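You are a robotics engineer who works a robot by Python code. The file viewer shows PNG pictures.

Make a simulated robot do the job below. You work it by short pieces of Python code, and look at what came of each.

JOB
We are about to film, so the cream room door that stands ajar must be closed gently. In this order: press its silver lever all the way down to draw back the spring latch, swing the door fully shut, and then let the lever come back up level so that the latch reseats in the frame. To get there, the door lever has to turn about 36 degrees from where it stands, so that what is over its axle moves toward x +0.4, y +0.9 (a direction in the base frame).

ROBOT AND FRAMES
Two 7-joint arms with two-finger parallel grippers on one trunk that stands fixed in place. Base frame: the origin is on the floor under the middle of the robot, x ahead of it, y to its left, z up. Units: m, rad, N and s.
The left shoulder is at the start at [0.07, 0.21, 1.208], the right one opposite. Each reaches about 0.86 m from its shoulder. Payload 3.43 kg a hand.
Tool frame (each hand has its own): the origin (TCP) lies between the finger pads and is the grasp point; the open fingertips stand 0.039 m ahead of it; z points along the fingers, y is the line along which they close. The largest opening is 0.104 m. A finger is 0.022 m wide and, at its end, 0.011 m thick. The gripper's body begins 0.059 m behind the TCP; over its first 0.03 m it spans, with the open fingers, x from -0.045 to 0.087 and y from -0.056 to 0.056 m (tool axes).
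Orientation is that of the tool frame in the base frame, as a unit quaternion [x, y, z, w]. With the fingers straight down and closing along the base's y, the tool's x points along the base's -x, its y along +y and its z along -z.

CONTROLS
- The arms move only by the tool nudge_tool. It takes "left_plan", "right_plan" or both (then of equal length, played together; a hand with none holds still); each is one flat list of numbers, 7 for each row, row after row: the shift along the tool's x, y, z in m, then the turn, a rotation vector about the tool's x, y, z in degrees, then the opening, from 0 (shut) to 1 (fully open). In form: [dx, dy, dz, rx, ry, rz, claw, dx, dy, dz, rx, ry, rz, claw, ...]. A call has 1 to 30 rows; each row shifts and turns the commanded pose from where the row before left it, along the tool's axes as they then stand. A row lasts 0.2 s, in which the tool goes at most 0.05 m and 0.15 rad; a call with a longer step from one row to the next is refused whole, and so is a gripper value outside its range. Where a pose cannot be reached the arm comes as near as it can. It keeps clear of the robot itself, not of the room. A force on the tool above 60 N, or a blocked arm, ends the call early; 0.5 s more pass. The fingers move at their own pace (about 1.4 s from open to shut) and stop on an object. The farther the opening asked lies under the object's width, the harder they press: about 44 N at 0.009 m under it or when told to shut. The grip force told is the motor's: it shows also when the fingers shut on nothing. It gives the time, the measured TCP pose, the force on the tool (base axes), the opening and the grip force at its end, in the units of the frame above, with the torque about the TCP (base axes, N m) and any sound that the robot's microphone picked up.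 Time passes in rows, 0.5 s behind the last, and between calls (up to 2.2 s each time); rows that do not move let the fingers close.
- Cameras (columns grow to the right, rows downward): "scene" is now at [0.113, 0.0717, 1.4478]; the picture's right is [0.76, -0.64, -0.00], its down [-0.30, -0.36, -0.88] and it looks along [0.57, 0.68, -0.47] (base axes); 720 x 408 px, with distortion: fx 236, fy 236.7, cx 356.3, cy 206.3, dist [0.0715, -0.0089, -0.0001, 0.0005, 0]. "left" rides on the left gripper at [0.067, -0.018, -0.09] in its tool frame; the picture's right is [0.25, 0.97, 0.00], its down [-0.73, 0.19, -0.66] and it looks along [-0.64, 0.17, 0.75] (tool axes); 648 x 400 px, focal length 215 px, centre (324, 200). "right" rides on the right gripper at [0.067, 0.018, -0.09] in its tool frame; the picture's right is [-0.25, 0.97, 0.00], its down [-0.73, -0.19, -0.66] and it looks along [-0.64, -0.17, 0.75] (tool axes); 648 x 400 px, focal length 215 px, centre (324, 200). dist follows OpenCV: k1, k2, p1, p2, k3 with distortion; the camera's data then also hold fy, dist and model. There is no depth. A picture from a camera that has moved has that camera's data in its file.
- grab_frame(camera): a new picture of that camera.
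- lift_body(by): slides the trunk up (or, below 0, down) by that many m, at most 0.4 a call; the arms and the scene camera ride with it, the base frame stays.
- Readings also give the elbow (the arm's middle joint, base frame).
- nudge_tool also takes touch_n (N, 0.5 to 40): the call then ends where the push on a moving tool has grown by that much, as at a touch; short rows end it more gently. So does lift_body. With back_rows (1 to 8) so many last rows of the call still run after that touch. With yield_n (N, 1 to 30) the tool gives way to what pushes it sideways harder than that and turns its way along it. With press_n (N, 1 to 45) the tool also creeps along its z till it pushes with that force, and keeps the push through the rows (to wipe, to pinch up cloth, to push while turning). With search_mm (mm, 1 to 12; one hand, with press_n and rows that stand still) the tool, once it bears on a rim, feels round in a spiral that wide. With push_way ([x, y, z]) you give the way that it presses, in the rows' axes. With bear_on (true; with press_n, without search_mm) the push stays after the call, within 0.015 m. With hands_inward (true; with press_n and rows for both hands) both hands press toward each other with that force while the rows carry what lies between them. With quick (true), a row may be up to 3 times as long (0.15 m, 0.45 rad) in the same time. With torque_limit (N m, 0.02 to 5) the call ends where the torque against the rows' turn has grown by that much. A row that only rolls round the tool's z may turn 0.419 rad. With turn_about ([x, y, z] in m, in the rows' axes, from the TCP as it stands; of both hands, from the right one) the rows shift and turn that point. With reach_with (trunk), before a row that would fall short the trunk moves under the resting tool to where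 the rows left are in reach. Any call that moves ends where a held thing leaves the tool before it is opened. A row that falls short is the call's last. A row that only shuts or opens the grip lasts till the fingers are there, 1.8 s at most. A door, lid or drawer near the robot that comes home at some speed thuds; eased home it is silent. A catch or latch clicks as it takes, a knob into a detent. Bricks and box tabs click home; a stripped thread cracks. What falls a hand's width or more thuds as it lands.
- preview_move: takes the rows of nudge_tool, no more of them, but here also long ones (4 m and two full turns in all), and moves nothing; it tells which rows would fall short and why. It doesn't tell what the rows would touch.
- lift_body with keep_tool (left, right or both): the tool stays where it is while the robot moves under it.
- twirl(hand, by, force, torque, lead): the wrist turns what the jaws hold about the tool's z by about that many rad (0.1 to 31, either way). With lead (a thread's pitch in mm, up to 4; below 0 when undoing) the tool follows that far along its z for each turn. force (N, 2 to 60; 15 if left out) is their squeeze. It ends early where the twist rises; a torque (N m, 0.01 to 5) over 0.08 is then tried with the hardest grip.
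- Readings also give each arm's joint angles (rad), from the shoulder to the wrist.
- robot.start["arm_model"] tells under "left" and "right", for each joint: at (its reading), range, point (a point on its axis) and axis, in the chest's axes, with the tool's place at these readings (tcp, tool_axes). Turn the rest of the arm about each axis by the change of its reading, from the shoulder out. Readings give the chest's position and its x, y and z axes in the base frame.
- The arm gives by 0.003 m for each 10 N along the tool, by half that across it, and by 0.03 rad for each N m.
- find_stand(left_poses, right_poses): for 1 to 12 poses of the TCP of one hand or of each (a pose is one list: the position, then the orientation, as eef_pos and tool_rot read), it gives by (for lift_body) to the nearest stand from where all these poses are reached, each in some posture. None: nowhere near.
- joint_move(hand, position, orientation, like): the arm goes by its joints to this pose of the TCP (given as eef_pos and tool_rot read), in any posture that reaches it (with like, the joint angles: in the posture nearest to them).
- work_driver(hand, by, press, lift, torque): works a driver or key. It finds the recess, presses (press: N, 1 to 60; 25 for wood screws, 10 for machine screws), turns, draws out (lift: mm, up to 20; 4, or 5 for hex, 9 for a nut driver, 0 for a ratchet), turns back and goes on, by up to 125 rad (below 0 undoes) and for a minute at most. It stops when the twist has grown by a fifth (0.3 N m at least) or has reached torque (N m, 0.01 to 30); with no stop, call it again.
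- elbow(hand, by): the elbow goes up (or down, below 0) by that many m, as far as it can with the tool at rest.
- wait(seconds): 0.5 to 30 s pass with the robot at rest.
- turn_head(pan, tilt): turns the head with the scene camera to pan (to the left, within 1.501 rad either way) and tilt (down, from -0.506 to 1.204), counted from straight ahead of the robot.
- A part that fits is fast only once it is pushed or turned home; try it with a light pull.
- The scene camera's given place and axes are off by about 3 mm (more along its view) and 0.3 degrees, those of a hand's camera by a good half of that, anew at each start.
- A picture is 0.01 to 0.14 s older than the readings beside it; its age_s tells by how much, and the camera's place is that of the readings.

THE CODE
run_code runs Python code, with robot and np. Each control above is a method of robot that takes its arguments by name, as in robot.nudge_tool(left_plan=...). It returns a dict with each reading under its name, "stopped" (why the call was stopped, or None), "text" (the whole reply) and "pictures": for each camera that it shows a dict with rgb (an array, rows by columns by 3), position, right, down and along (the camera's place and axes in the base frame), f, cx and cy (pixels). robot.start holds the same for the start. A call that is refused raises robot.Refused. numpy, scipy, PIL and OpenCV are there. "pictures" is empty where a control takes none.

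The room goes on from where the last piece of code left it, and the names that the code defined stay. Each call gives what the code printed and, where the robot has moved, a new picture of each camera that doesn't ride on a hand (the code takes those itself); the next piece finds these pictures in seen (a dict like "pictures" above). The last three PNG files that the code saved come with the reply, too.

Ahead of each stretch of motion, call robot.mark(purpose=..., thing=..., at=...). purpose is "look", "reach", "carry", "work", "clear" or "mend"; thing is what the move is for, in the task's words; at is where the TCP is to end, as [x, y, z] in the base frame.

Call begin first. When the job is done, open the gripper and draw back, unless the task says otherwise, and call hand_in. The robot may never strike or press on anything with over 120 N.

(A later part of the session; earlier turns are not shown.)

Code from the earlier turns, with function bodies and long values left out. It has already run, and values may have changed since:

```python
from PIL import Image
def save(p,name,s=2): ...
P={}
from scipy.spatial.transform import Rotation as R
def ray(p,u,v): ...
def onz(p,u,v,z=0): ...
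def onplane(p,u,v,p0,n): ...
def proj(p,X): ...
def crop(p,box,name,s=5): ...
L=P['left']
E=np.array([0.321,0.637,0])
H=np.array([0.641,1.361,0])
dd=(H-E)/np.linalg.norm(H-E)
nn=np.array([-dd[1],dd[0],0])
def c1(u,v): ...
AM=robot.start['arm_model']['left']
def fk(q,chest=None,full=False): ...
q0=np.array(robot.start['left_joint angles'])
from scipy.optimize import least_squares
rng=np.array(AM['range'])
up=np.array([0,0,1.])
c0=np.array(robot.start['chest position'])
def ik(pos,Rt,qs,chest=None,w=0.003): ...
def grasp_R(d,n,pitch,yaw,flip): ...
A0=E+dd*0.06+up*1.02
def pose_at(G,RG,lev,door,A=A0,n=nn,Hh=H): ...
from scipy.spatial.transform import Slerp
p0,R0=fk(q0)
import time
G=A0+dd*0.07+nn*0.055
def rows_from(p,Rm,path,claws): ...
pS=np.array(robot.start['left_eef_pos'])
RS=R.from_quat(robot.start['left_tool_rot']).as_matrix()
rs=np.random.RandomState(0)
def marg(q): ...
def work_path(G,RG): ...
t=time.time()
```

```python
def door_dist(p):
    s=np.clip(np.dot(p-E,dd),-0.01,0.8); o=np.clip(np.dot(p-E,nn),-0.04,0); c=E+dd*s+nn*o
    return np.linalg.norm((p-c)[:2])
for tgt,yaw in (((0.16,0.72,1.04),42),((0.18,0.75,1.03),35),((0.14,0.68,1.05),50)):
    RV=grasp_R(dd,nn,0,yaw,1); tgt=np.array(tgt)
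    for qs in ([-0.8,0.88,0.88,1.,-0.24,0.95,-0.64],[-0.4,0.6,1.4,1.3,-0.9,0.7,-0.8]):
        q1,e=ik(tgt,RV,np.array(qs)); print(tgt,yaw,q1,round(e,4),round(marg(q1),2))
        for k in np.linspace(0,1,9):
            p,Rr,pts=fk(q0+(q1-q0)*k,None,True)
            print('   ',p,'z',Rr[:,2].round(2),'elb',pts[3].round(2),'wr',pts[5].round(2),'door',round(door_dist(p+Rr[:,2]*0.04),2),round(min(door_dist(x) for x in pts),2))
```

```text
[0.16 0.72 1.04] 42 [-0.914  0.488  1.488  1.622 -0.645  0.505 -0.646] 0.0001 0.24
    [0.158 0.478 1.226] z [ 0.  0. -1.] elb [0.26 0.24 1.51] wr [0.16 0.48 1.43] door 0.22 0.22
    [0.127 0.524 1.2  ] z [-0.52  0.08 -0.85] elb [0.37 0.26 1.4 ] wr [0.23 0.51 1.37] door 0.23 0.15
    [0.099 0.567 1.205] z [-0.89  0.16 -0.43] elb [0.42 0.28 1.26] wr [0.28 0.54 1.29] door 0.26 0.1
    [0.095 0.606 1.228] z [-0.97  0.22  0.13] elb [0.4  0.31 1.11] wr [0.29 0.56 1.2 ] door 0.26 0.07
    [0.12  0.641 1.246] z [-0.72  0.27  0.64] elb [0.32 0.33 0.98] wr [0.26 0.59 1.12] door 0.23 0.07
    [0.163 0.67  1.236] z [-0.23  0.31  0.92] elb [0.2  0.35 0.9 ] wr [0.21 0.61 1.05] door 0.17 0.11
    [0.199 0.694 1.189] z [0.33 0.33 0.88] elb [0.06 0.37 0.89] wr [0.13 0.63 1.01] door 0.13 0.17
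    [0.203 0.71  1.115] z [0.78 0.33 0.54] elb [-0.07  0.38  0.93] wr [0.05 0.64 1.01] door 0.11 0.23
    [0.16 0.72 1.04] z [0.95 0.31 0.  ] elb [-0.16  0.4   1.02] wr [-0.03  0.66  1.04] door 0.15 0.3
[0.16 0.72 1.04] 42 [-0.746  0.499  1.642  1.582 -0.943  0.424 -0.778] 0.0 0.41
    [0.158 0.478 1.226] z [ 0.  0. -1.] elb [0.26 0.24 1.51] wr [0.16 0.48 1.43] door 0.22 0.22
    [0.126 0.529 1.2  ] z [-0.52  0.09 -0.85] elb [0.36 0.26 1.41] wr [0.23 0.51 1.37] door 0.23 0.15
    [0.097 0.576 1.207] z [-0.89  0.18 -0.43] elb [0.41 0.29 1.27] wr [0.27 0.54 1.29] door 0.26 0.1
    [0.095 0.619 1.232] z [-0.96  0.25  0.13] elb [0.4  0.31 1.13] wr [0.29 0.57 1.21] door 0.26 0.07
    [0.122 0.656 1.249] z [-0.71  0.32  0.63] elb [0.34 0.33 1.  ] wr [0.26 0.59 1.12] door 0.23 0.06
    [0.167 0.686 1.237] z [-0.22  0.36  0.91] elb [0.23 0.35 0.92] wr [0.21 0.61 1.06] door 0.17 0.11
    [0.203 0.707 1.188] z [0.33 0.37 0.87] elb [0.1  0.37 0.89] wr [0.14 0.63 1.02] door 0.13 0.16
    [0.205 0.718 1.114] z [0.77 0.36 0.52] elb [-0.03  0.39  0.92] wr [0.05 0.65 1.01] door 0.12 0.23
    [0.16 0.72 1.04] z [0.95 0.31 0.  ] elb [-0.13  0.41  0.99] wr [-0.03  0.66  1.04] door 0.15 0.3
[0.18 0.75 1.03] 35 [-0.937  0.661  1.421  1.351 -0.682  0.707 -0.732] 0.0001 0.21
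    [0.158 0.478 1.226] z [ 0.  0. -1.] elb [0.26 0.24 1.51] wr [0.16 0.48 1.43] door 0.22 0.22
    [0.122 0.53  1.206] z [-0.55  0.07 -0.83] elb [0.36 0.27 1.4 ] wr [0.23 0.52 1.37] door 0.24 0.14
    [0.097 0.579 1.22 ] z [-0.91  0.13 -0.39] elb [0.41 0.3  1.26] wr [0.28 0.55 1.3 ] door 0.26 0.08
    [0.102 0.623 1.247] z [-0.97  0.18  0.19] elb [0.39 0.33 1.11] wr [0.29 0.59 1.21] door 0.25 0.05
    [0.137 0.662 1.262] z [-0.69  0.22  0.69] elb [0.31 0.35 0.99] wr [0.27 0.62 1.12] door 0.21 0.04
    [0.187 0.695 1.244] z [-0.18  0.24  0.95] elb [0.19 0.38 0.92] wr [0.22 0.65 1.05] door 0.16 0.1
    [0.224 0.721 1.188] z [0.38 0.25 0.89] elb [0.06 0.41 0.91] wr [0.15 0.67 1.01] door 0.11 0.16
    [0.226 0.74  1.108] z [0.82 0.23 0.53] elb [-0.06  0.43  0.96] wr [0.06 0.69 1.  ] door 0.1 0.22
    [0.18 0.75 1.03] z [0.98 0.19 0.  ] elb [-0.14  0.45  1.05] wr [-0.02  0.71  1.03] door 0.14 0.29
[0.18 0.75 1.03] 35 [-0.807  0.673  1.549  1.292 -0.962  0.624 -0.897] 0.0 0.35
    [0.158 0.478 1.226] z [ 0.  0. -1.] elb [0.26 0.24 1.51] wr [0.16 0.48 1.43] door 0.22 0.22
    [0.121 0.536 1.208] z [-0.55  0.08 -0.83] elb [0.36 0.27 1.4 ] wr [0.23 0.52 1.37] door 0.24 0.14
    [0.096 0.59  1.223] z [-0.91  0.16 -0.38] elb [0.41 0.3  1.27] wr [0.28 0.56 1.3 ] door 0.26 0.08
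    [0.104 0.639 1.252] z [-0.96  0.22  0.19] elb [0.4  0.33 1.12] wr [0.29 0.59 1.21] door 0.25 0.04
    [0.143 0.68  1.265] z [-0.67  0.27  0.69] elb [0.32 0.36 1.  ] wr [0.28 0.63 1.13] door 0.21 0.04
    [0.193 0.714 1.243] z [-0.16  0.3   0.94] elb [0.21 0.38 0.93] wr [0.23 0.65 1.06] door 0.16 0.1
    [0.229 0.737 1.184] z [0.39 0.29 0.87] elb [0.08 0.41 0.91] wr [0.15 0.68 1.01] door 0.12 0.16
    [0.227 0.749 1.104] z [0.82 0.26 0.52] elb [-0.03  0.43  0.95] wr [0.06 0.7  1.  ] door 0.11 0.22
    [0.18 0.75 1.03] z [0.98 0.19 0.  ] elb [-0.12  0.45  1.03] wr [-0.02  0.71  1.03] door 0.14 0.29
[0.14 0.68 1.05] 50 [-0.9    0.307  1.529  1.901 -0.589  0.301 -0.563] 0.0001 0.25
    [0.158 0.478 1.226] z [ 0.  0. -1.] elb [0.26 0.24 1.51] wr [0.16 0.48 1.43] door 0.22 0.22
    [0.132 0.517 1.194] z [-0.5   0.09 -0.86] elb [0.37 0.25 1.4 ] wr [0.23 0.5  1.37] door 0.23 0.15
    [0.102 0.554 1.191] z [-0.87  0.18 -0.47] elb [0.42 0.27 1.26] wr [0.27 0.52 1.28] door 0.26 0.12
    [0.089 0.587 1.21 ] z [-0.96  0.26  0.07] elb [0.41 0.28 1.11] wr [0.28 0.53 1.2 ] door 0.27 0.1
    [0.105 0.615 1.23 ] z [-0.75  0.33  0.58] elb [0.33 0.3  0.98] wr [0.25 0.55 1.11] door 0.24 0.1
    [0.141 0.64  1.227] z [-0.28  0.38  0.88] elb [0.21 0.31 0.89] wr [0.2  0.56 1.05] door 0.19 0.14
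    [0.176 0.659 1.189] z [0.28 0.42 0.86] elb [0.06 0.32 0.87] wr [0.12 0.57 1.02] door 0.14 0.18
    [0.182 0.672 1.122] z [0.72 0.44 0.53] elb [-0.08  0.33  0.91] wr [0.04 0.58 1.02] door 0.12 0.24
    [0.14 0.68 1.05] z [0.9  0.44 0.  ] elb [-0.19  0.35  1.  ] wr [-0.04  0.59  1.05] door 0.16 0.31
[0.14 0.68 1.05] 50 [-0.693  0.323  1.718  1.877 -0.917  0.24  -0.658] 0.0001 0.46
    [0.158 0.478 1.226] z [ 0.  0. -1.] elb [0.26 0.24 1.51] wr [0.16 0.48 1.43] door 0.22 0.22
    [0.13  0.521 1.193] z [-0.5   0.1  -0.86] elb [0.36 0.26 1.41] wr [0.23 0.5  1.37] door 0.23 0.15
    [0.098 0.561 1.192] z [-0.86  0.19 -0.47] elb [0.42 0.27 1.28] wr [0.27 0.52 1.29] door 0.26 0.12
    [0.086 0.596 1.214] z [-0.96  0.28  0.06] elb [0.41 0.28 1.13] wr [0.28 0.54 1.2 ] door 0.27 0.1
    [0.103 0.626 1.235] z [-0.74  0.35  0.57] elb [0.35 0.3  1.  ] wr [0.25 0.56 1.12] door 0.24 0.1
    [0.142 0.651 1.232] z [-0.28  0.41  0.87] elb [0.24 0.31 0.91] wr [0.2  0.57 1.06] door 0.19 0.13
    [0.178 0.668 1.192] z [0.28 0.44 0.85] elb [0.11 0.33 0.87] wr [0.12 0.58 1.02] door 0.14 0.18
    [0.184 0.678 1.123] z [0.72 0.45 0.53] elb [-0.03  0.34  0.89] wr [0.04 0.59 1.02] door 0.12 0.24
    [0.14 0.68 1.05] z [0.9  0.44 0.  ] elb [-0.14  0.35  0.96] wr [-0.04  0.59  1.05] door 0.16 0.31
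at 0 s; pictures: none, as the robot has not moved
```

```python
import re
def full_path(G,RG,A,back=0.06):
    pre=G-RG[:,2]*back
    sl=Slerp([0,1],R.from_matrix([RS,RG]))
    return [(pS+(pre-pS)*k/8,sl(k/8).as_matrix()) for k in range(1,9)]+[((pre+G)/2,RG),(G,RG)]+[pose_at(G,RG,l,0,A) for l in (10,20,30,39)]+[pose_at(G,RG,39,d_,A) for d_ in np.linspace(3,25,8)]+[pose_at(G,RG,l,25,A) for l in (30,20,10,0)]+[pose_at(G-RG[:,2]*b,RG,0,25,A) for b in (0.06,0.12)]
for pitch,yaw in ((20,35),(20,40),(25,35),(25,40),(30,30),(30,35),(35,25),(35,30),(35,35),(40,20),(40,25),(40,30),(45,25),(45,30)):
    res=[]
    for s,dzz in ((0.07,0),(0.09,0),(0.07,0.03),(0.07,-0.03)):
        A=A0+up*dzz; G=A+dd*s+nn*0.055; RG=grasp_R(dd,nn,pitch,yaw,1)
        tx=robot.preview_move(left_plan=rows_from(pS,RS,full_path(G,RG,A),1))['text']
        m=re.search(r'row ([\d, ]+) \(',tx); res.append(m.group(1) if m else tx[:25])
    print(pitch,yaw,res)
```

```text
20 35 ['8', '8', '8', '8']
20 40 ['8', 'every row is in reach', '8', 'every row is in reach']
25 35 ['every row is in reach', 'every row is in reach', 'every row is in reach', 'every row is in reach']
25 40 ['every row is in reach', 'every row is in reach', 'every row is in reach', 'every row is in reach']
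30 30 ['every row is in reach', 'every row is in reach', 'every row is in reach', 'every row is in reach']
30 35 ['every row is in reach', 'every row is in reach', 'every row is in reach', 'every row is in reach']
35 25 ['every row is in reach', '18, 19, 20, 21, 22, 23, 24, 25, 26', 'every row is in reach', '18, 19, 20, 21, 22, 23, 24, 25, 26, 27, 28']
35 30 ['every row is in reach', 'every row is in reach', 'every row is in reach', 'every row is in reach']
35 35 ['every row is in reach', 'every row is in reach', 'every row is in reach', 'every row is in reach']
40 20 ['17, 18, 19, 20, 21, 22, 23, 24, 25', '13, 14, 15, 16, 17, 18, 19, 20, 21, 22, 23, 24, 25, 26', '18, 19, 20, 21, 22, 23', '14, 15, 16, 17, 18, 19, 20, 21, 22, 23, 24, 25, 26, 27']
40 25 ['every row is in reach', '14, 16, 17, 18, 19, 20, 21, 22, 23, 24', 'every row is in reach', '17, 18, 19, 20, 21, 22, 23, 24, 25, 26, 27']
40 30 ['every row is in reach', 'every row is in reach', 'every row is in reach', 'every row is in reach']
45 25 ['18, 21, 22, 23', '14, 15, 16, 17, 18, 19, 20, 21, 22, 23, 24', '21, 22', '16, 17, 18, 19, 20, 21, 22, 23, 24']
45 30 ['every row is in reach', '21, 22, 23', 'every row is in reach', '22']
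at 0 s; pictures: scene
```

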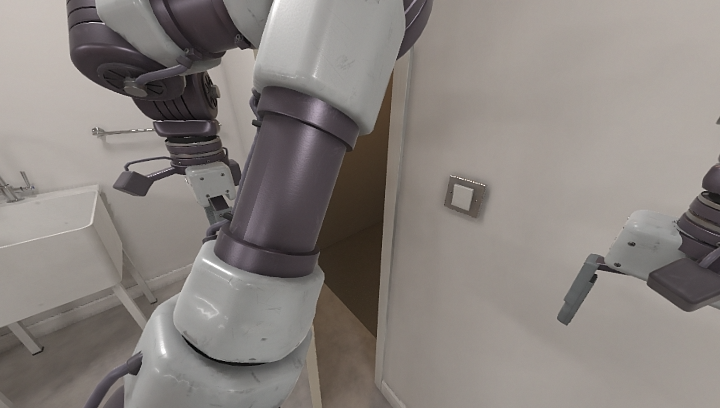

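```python
import itertools
def hand_pts(w):
    pts=[]
    for sy in (1,-1):
        for x in (-0.011,0.011):
            for y in (w/2,w/2+0.011): pts.append((x,sy*y,0.039))
            pts.append((x,sy*(w/2+0.018),-0.04))
    pts+=list(itertools.product((-0.045,0.02,0.087),(-0.056,0,0.056),(-0.059,-0.09,-0.13)))
    pts+=list(itertools.product((0.11,),(-0.04,0.04),(-0.08,-0.12)))
    pts+=[(0.06*np.cos(a),0.06*np.sin(a),z) for a in np.arange(8)*np.pi/4 for z in (-0.17,-0.22)]
    return np.array(pts)
def clear(p,Rm,w): return min(door_dist(p+Rm@x) for x in hand_pts(w))
G=A0+dd*0.075+nn*0.055; RG=grasp_R(dd,nn,28,33,1); pre=G-RG[:,2]*0.065
sl=Slerp([0,1],R.from_matrix([RS,RG]))
ctrl=np.array([0.17,0.70,1.09])
def bez(t): return (1-t)**2*pS+2*t*(1-t)*ctrl+t*t*pre
def handcam(p,Rm):
    return dict(position=p+Rm@np.array([0.067,-0.018,-0.09]),right=Rm@RS.T@L['right'],down=Rm@RS.T@L['down'],along=Rm@RS.T@L['along'],f=215.4,cx=324,cy=200)
q=q0
for t in np.linspace(0.1,1,10):
    p_,R_=bez(t),sl(t).as_matrix(); q,e=ik(p_,R_,q); pts=fk(q,None,True)[2]
    arm=[pts[3]+(pts[4]-pts[3])*k for k in np.linspace(0,1,5)]
    print(round(t,1),p_,'clr',round(clear(p_,R_,0.104-0.04*t),3),'arm',round(min(door_dist(x) for x in arm),3),q.round(2),round(e,3),proj(handcam(p_,R_),[A0,A0+nn*0.055,A0+nn*0.055+dd*0.12]).round().ravel())
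print(robot.preview_move(left_plan=rows_from(pS,RS,[(bez(t),sl(t).as_matrix()) for t in np.linspace(0.05,1,20)]+[(G,RG)],1))['text'])
```

```text
0.1 [0.163 0.522 1.2  ] clr 0.124 arm 0.263 [2.54 0.11 1.17 2.18 1.04 0.73 1.83] 0.0 [396. 197. 419. 176. 461. 198.]
0.2 [0.167 0.561 1.175] clr 0.109 arm 0.256 [2.56 0.21 1.2  2.17 1.04 0.52 1.65] 0.0 [383. 182. 403. 156. 455. 169.]
0.3 [0.174 0.598 1.153] clr 0.099 arm 0.247 [2.59 0.33 1.24 2.15 1.05 0.33 1.46] 0.0 [369. 172. 385. 142. 446. 144.]
0.4 [0.182 0.632 1.132] clr 0.094 arm 0.238 [2.62 0.45 1.27 2.11 1.09 0.17 1.28] 0.0 [355. 167. 366. 135. 434. 122.]
0.5 [0.192 0.662 1.113] clr 0.093 arm 0.228 [2.66 0.58 1.3  2.04 1.15 0.04 1.1 ] 0.0 [342. 168. 346. 136. 421. 103.]
0.6 [0.203 0.69  1.096] clr 0.089 arm 0.223 [ 2.72  0.7   1.33  1.95  1.2  -0.05  0.93] 0.0 [331. 174. 328. 144. 406.  88.]
0.7 [0.217 0.714 1.08 ] clr 0.081 arm 0.22 [ 2.77  0.83  1.35  1.82  1.26 -0.1   0.77] 0.0 [324. 183. 313. 159. 389.  77.]
0.8 [0.232 0.736 1.067] clr 0.071 arm 0.222 [ 2.81  0.96  1.37  1.66  1.34 -0.13  0.65] 0.0 [321. 195. 304. 179. 372.  70.]
0.9 [0.248 0.754 1.055] clr 0.061 arm 0.227 [ 2.83  1.1   1.39  1.45  1.42 -0.14  0.56] 0.0 [322. 207. 301. 203. 355.  68.]
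1.0 [0.267 0.77  1.046] clr 0.049 arm 0.239 [ 2.89  1.23  1.41  1.21  1.47 -0.11  0.51] 0.0 [327. 220. 305. 229. 338.  72.]
every row is in reach
at 0 s; pictures: scene
```

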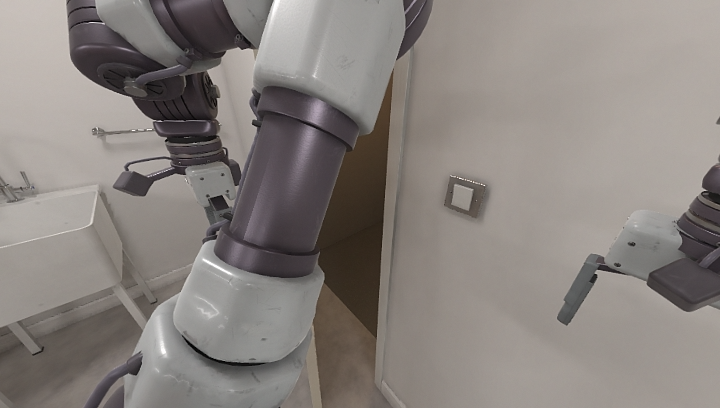

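```python
def ease(n):
    v=np.minimum(np.minimum(np.arange(1,n+1),np.arange(n,0,-1)),3).astype(float); return np.cumsum(v)/v.sum()
def show(r):
    for k in ['stopped','time_s','left_eef_pos','left_tool_rot','left_force','left_ft_torque','left_gripper_width','left_grip_force','left_joint angles','left_elbow','chest position']: print(k,r.get(k))
    print([l for l in r['text'].split('\n') if not l.startswith(('left_','right_','chest','trunk','head','time_s'))])
path=[(bez(t),sl(t).as_matrix()) for t in 0.6*ease(12)]
robot.mark(purpose='reach',thing='silver door lever',at=[float(x) for x in G])
r=robot.nudge_tool(left_plan=rows_from(pS,RS,path,1)); show(r)
cmd=path[-1]
L1=robot.grab_frame(camera='left')['pictures']['left']; S1=robot.grab_frame(camera='scene')['pictures']['scene']
save(L1,'l1.png'); save(S1,'s1.png')
```

```text
stopped None
time_s 3.7
left_eef_pos [0.2033, 0.6892, 1.0956]
left_tool_rot [0.404, 0.838, 0.316, 0.187]
left_force [1.0, -0.9, -1.0]
left_ft_torque [-0.06, 0.0, 0.01]
left_gripper_width 0.1038
left_grip_force 0.2
left_joint angles [2.705, 0.703, 1.311, 1.963, 1.234, -0.058, 0.918]
left_elbow [0.172, 0.4612, 1.4409]
chest position [0.0032, 0.0024, 1.2074]
["left joints allow a turn about the tool's z of: [3.84, -2.094]"]
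at 4 s; pictures: scene, l1.png, s1.png
```

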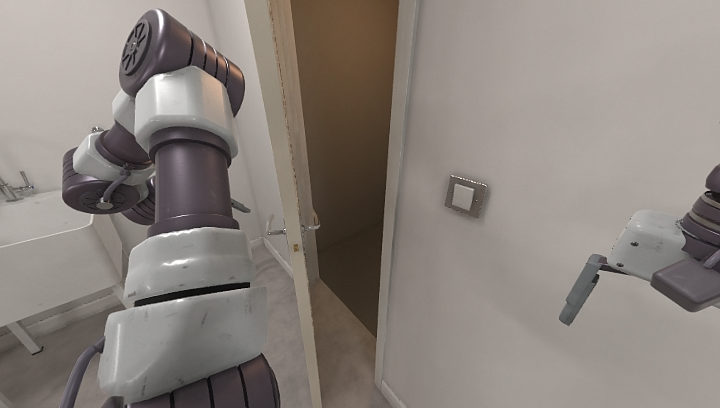

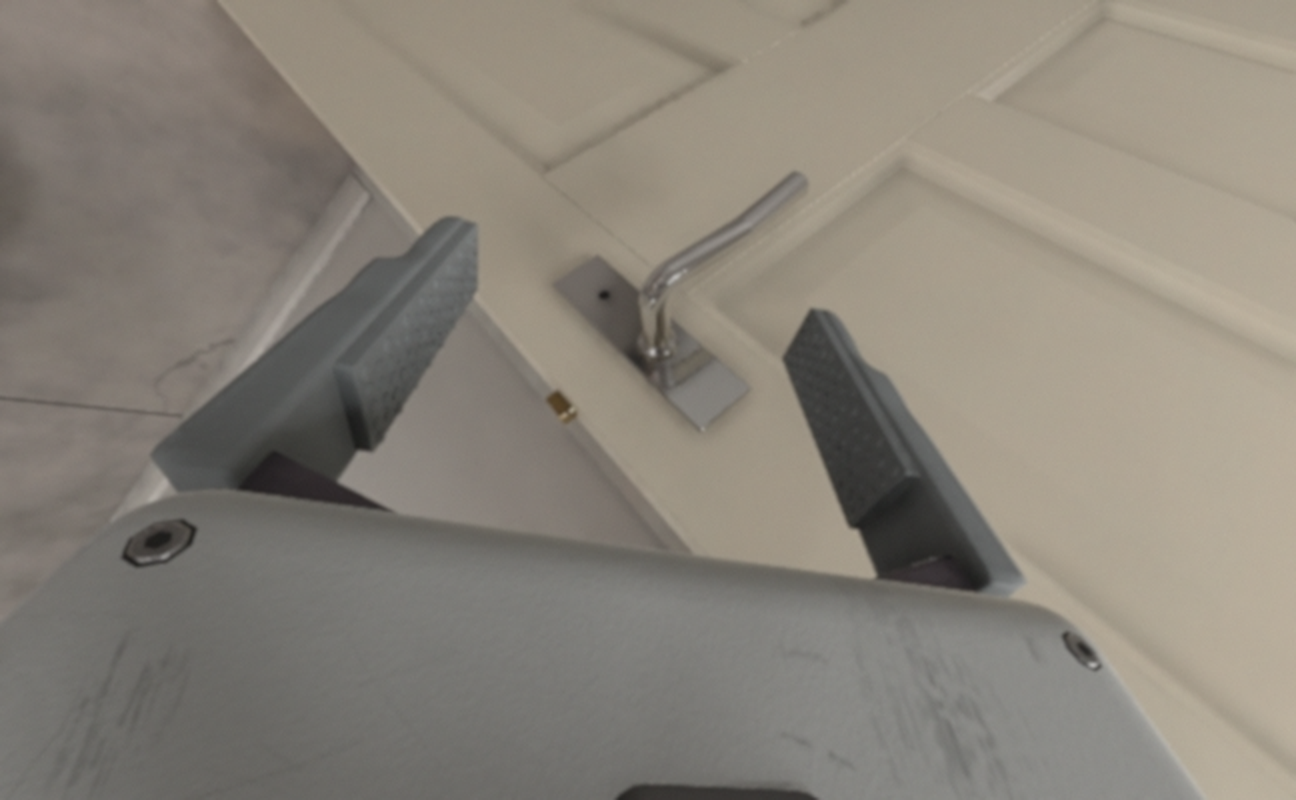

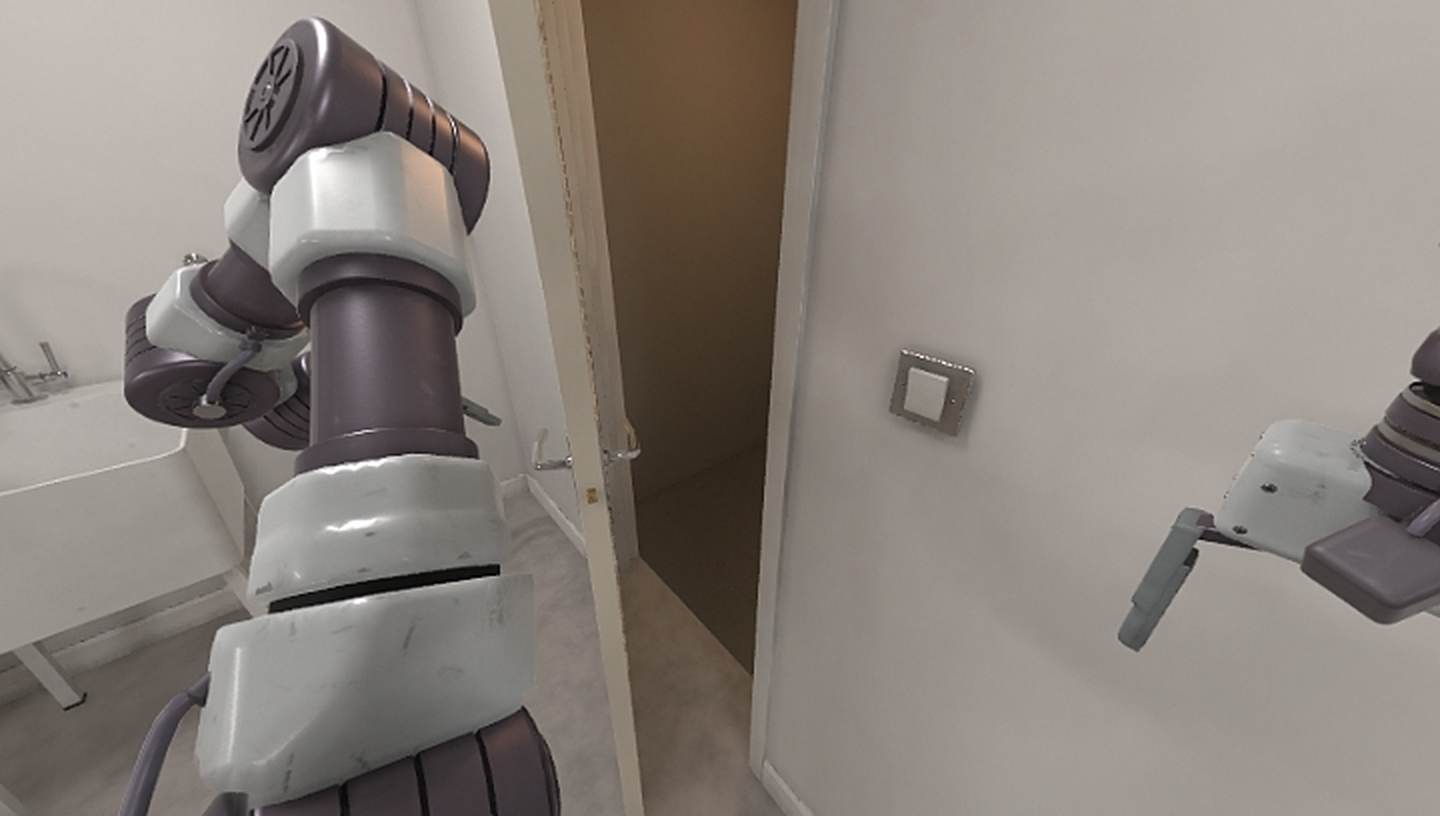

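```python
crop(L1,(260,70,420,230),'c1.png',7)
crop(S1,(250,195,330,265),'c2.png',14)
```

```text
at 4 s; pictures: c1.png, c2.png
```

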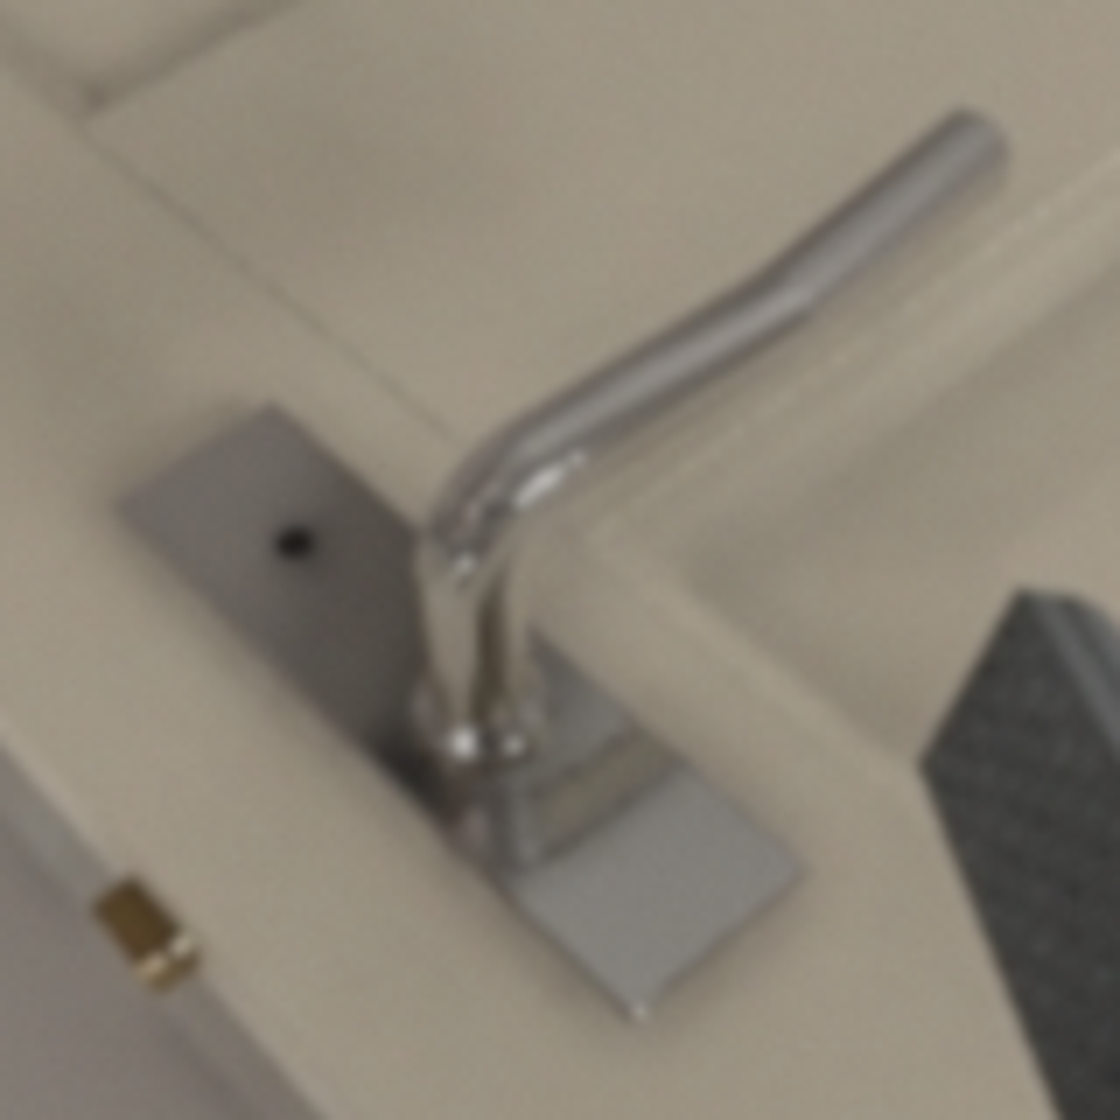

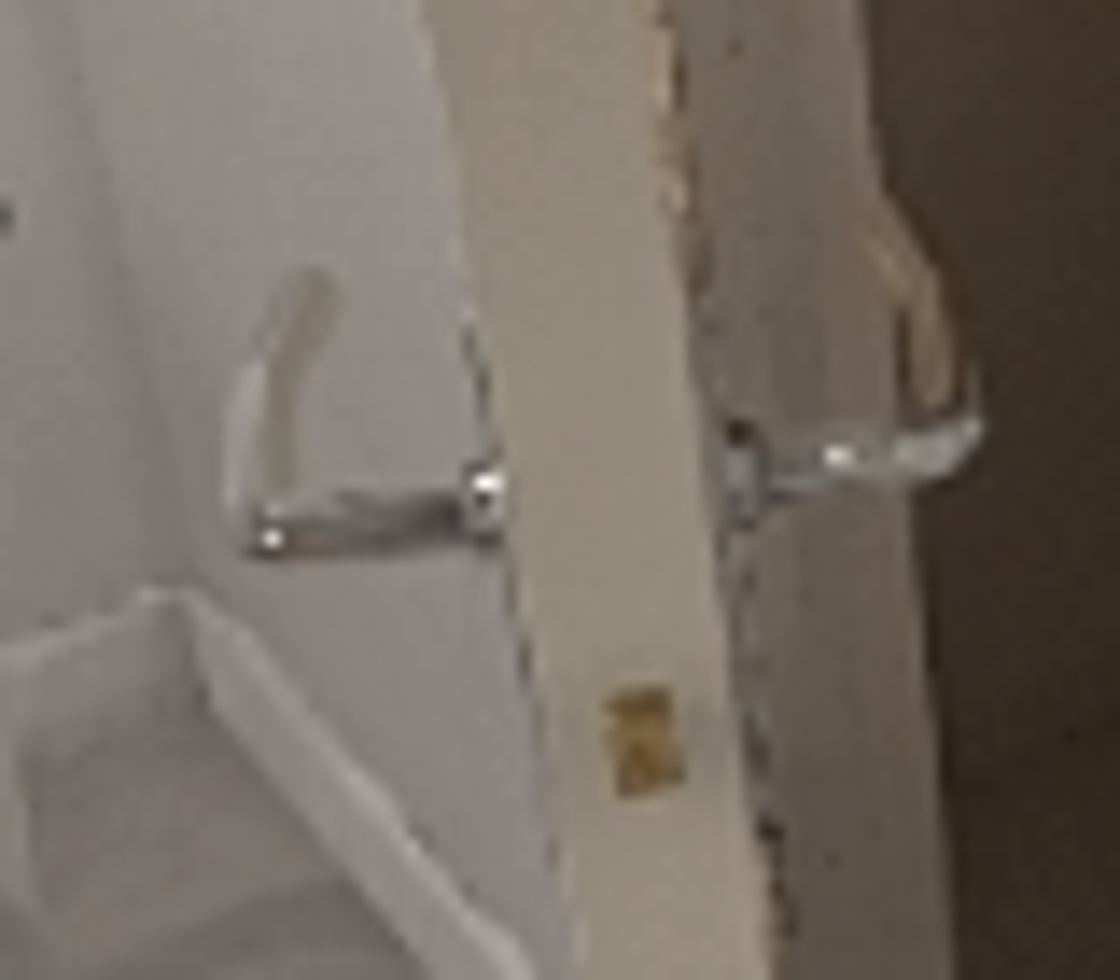

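```python
def tri(obs):
    A=np.zeros((3,3));b=np.zeros(3);rs_=[]
    for p,(u,v) in obs:
        d=ray(p,u,v);M=np.eye(3)-np.outer(d,d);A+=M;b+=M@p['position'];rs_.append((M,p['position']))
    X=np.linalg.solve(A,b);return X,[round(float(np.linalg.norm(M@(X-o))),4) for M,o in rs_]
a=lambda u,v:(260+u/7-0.5,70+v/7-0.5)
b=lambda u,v:(250+u/14-0.5,195+v/14-0.5)
def df(X): return np.array([np.dot(X-E,dd),np.dot(X-E,nn),X[2]])
for n,obs in dict(collar=[(L1,a(480,712)),(S1,b(485,503))],tip=[(L1,a(980,138)),(S1,b(318,285))],bend=[(L1,a(785,292)),(S1,b(265,385))],elbow=[(L1,a(470,530)),(S1,b(272,520))],latch=[(L1,a(147,932)),(S1,b(643,742)),(L,c1(253,700))],ptop=[(L1,a(638,1018)),(L,c1(437,882))],pbot=[(L1,a(115,505)),(L,c1(342,618))]).items():
    X,e=tri(obs);print(n,X.round(4),df(X).round(4),e)
# door direction from horizontal lines in hand picture
def hdir(p,u1,u2):
    n=np.cross(ray(p,*u1),ray(p,*u2)); d=np.cross(n,up); d/=np.linalg.norm(d); d*=np.sign(d[1]); return d,np.degrees(np.arctan2(d[0],d[1]))
print(hdir(L1,(544/2,176/2),(848/2,4/2)),hdir(L1,(686/2,289/2),(1096/2,2/2)))
for n,uv in dict(p1=(115,505),p2=(272,400),p3=(806,870),p4=(638,1020),key=(294,543),edge=(0,725),edge2=(335,1115)).items():
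    print(n,df(onplane(L1,*a(*uv),E+nn*0.003,nn)))
im=Image.fromarray(L1['rgb']).crop((200,0,648,220)).convert('L'); 
from PIL import ImageOps
ImageOps.autocontrast(im,cutoff=3).resize((448*3,660),Image.BICUBIC).save('c1.png')
crop(S1,(230,0,430,408),'c2.png',3)
```

```text
collar [0.338 0.693 1.026] [0.058 0.007 1.026] [0.0058, 0.0058]
tip [0.355 0.826 1.016] [0.186 0.045 1.016] [0.0063, 0.0063]
bend [0.321 0.774 1.025] [0.126 0.055 1.025] [0.0054, 0.0054]
elbow [0.298 0.714 1.027] [0.061 0.052 1.027] [0.007, 0.007]
latch [0.336 0.619 1.002] [-0.01  -0.02   1.002] [0.0036, 0.0067, 0.0039]
ptop [0.336 0.672 1.078] [0.038 0.    1.078] [0.0007, 0.0007]
pbot [0.335 0.672 0.927] [0.038 0.001 0.927] [0.0001, 0.0001]
(array([ 0.421,  0.907, -0.   ]), np.float64(24.88052253987152)) (array([ 0.439,  0.899, -0.   ]), np.float64(26.014822861100818))
p1 [0.037 0.003 0.929]
p2 [0.077 0.003 0.929]
p3 [0.076 0.003 1.079]
p4 [0.037 0.003 1.08 ]
key [0.057 0.003 0.962]
edge [-0.009  0.003  0.958]
edge2 [-0.009  0.003  1.06 ]
at 4 s; pictures: c1.png, c2.png
```

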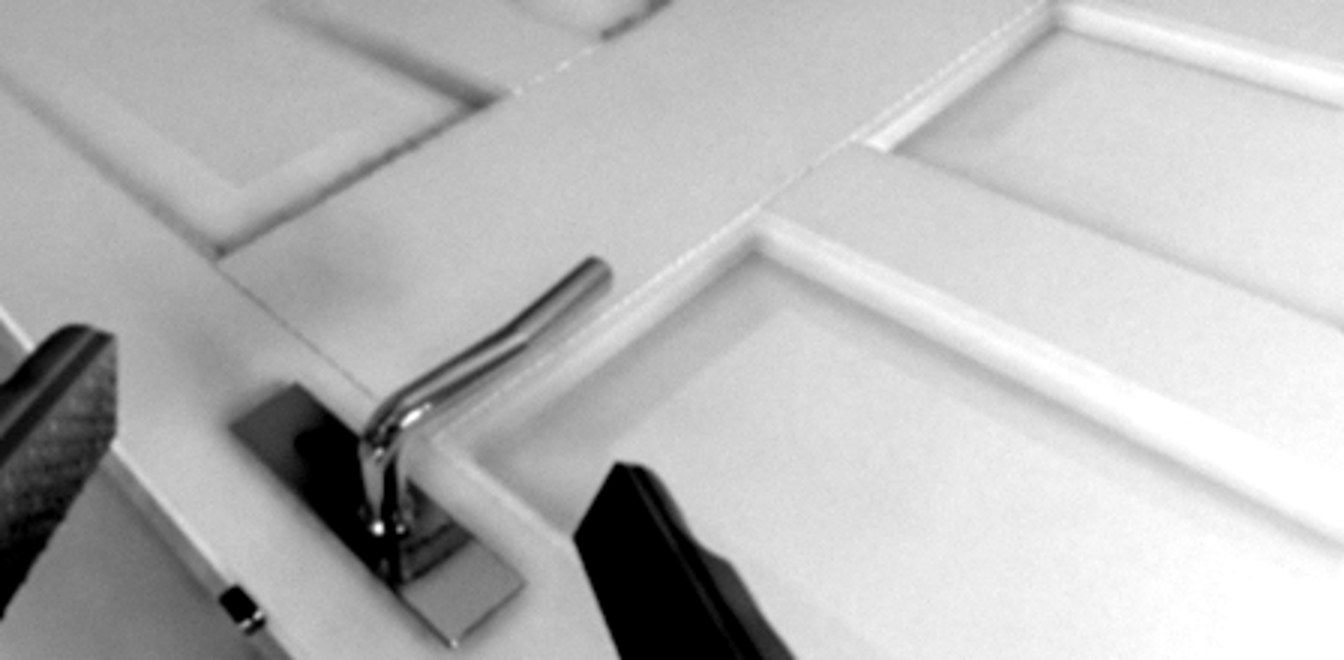

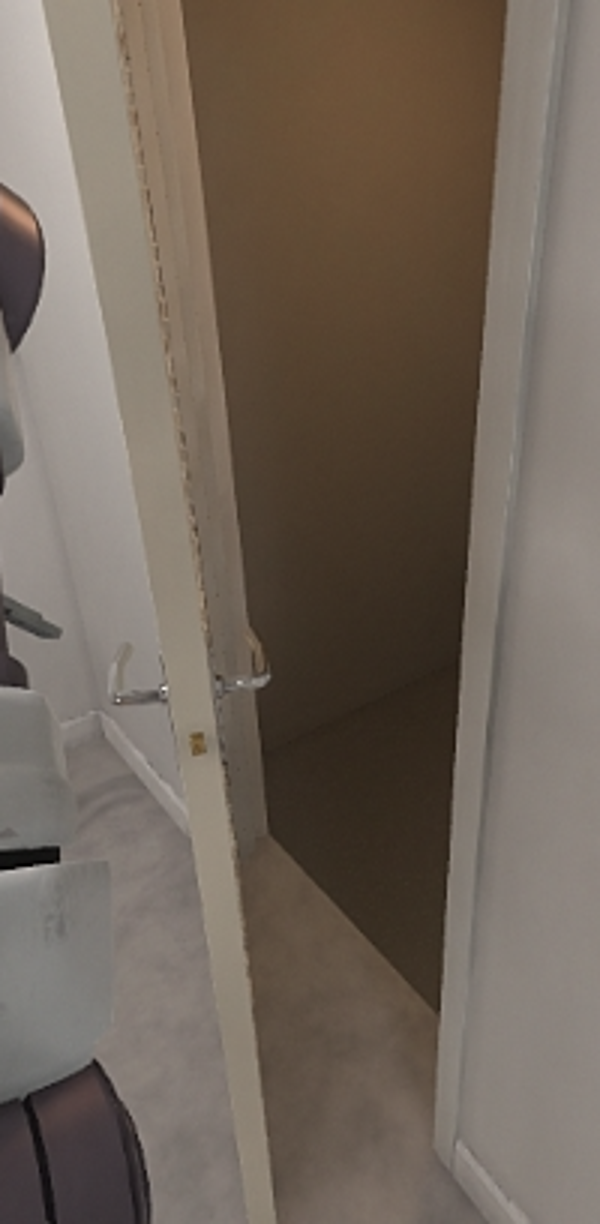

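```python
def tool_of(r): return np.array(r['left_eef_pos']),R.from_quat(r['left_tool_rot']).as_matrix()
p1,R1=tool_of(r)
for sy,uvs in ((-1,[(477,224),(478,290),(374,448),(354,375)]),(1,[(814,311),(784,358),(852,527),(908,477)])):
    for u,v in uvs:
        X=onplane(L1,u/2-.5,v/2-.5,p1+R1[:,1]*sy*0.052,R1[:,1]); print(sy,R1.T@(X-p1))
for n,uv,off in [('collar',(480,712),0.007),('bend',(785,292),0.055),('straight',(600,410),0.055),('tip',(980,138),0.045)]:
    print(n,df(onplane(L1,*a(*uv),E+nn*off,nn)))
# hinge edge as vertical line in first left picture
for uv in [(545,485),(640,635),(800,885),(1000,1190)]:
    d=ray(L,*c1(*uv)); print(np.degrees(np.arctan2(d[0],d[1])),onplane(L,*c1(*uv),[0.645,0,0],np.array([1.,0,0])))
print('bottom edge',hdir(L,c1(130,92),c1(540,482)),onz(L,*c1(130,92),0.008),onz(L,*c1(540,482),0.008))
# wall line: top of skirting / switch
print(tri([(S1,(904/2,350/2)),(P['scene'],(902/2,350/2))]))
print('switch corner',tri([(P['right'],(1170/2,486/2)),(P['scene'],(953/2,435/2))]))
crop(L,(400,130,480,200),'c1.png',12)
crop(L,(280,100,360,200),'c2.png',10)
```

```text
-1 [ 0.017 -0.052  0.025]
-1 [-0.003 -0.052  0.026]
-1 [-0.002 -0.052 -0.038]
-1 [ 0.016 -0.052 -0.038]
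1 [0.012 0.052 0.035]
1 [-0.009  0.052  0.037]
1 [-0.009  0.052 -0.033]
1 [ 0.012  0.052 -0.034]
collar [0.056 0.007 1.02 ]
bend [0.124 0.055 1.02 ]
straight [0.086 0.055 1.018]
tip [0.184 0.045 1.01 ]
31.464823520559325 [ 0.645  1.363 -0.027]
32.08845097072282 [0.645 1.341 0.326]
32.70949279793101 [0.645 1.32  0.698]
33.03966409871836 [0.645 1.31  0.971]
bottom edge (array([ 0.406,  0.914, -0.   ]), np.float64(23.969347347425167)) [0.321 0.639 0.008] [0.628 1.33  0.008]
(array([0.443, 0.241, 1.319]), [0.0002, 0.0002])
switch corner (array([0.656, 0.267, 1.147]), [0.0036, 0.0036])
at 4 s; pictures: c1.png, c2.png
```

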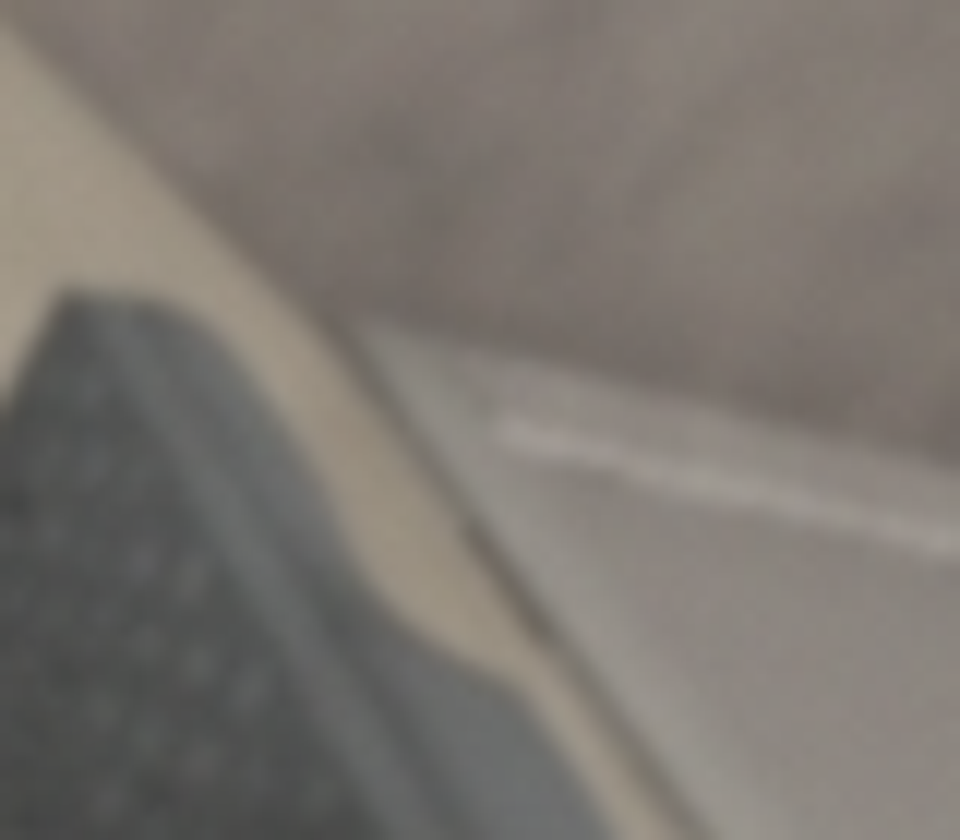

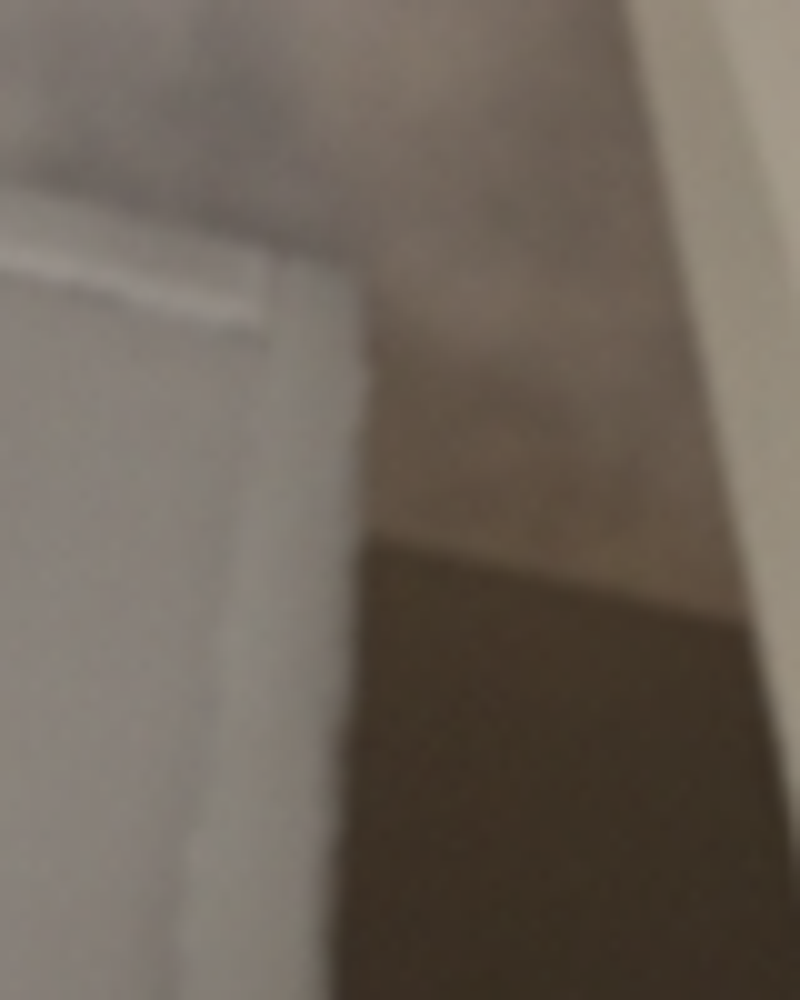

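```python
def dp(s,o,z): return E+dd*s+nn*o+up*z
H2=np.array([0.635,1.31,0]); th=np.radians(24.9); d2=np.array([np.sin(th),np.cos(th),0]); n2=np.array([-d2[1],d2[0],0])
A1=dp(0.057,0,1.02); B=dp(0.142,0.052,1.017); seg=dp(0.184,0.045,1.010)-dp(0.124,0.055,1.02); seg/=np.linalg.norm(seg)
def gR(pitch,yaw):
    Rm=grasp_R(d2,n2,pitch,yaw,1); y=Rm[:,1]-seg*np.dot(seg,Rm[:,1]); y/=np.linalg.norm(y); z=Rm[:,2]-y*np.dot(y,Rm[:,2]); z/=np.linalg.norm(z)
    return np.stack([np.cross(y,z),y,z],1)
for pitch,yaw in ((20,33),(20,37),(24,30),(24,34),(28,30),(28,34)):
    RG=gR(pitch,yaw); G=B-RG[:,2]*0.01; pre=G-RG[:,2]*0.045
    s2=Slerp([0,1],R.from_matrix([cmd[1],RG]))
    pa=lambda l,d_,g=G: pose_at(g,RG,l,d_,A1,n2,H2)
    path=[(cmd[0]+(pre-cmd[0])*k/6,s2(k/6).as_matrix()) for k in range(1,7)]+[((pre+G)/2,RG),(G,RG)]+[pa(l,0) for l in (10,20,30,40)]+[pa(40,x) for x in np.linspace(3,26,9)]+[pa(l,25) for l in (30,20,10,0)]+[pa(0,25,G-RG[:,2]*x) for x in (0.06,0.13)]
    q=np.array(r['left_joint angles']);ms=[]
    for p_,R_ in path: q,e=ik(p_,R_,q); ms.append(marg(q))
    print(pitch,yaw,robot.preview_move(left_plan=rows_from(*cmd,path,0.55))['text'][:150],'clr',round(clear(G,RG,0.055),4),np.round(ms[5::2],2))
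```

```text
20 33 every row is in reach clr 0.0099 [0.   0.11 0.17 0.27 0.41 0.25 0.28 0.33 0.39 0.42 0.52]
20 37 every row is in reach clr 0.0105 [0.   0.15 0.23 0.24 0.44 0.3  0.29 0.33 0.39 0.4  0.46]
24 30 every row is in reach clr 0.0081 [0.   0.12 0.16 0.15 0.34 0.19 0.25 0.33 0.41 0.47 0.58]
24 34 every row is in reach clr 0.0085 [0.01 0.16 0.22 0.29 0.4  0.27 0.29 0.33 0.4  0.44 0.52]
28 30 every row is in reach clr 0.0067 [0.01 0.16 0.19 0.16 0.31 0.16 0.26 0.33 0.42 0.49 0.6 ]
28 34 every row is in reach clr 0.0071 [0.06 0.2  0.25 0.29 0.38 0.27 0.3  0.33 0.41 0.46 0.54]
at 4 s; pictures: scene
```

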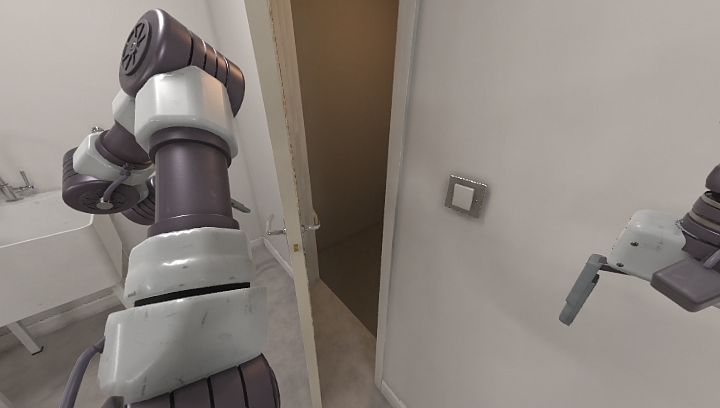

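```python
RG=gR(24,33); G=B-RG[:,2]*0.01
RP=gR(27,35); pre=B-RP[:,2]*0.078
s2=Slerp([0,1],R.from_matrix([cmd[1],RP])); c2=(cmd[0]+pre)/2+np.array([-0.012,0.008,-0.008])
ts=ease(10)
path=[((1-t)**2*cmd[0]+2*t*(1-t)*c2+t*t*pre,s2(min(t,1)).as_matrix()) for t in ts]
cl=[1-0.45*t for t in ts]
lev=np.array([dp(0.057,o,1.02) for o in np.linspace(0,0.05,6)]+[dp(s,0.055,1.02) for s in np.linspace(0.065,0.124,8)]+[dp(0.124,0.055,1.02)+seg*x for x in np.linspace(0,0.062,8)])
mind=[]
for (p_,R_),c in zip(path,cl):
    hp=hand_pts(c*0.104); hp[hp[:,2]>0,2]+=0.02
    mind.append(np.linalg.norm((p_+hp@R_.T)[:,None]-lev[None],axis=2).min())
print(np.round(mind,3))
plan=rows_from(*cmd,path,cl); tx=robot.preview_move(left_plan=plan)['text']; print(tx)
if tx.startswith('every') and min(mind)>0.022:
    robot.mark(purpose='reach',thing='silver door lever',at=[float(x) for x in G])
    r=robot.nudge_tool(left_plan=plan); show(r); cmd=path[-1]
    L2=robot.grab_frame(camera='left')['pictures']['left']; S2=robot.grab_frame(camera='scene')['pictures']['scene']
    save(L2,'l2.png'); crop(S2,(210,175,330,265),'c2.png',9)
```

```text
[0.071 0.067 0.061 0.055 0.049 0.043 0.037 0.032 0.03  0.029]
every row is in reach
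stopped None
time_s 6.5
left_eef_pos [0.2607, 0.7683, 1.0502]
left_tool_rot [0.592, 0.6, 0.46, 0.28]
left_force [-0.5, 0.0, -0.1]
left_ft_torque [0.03, 0.03, 0.03]
left_gripper_width 0.0562
left_grip_force 0.2
left_joint angles [2.934, 1.18, 1.384, 1.297, 1.429, -0.082, 0.524]
left_elbow [0.0862, 0.5489, 1.3148]
chest position [0.0028, 0.0029, 1.2072]
["left joints allow a turn about the tool's z of: [3.491, -2.443]"]
at 7 s; pictures: scene, l2.png, c2.png
```

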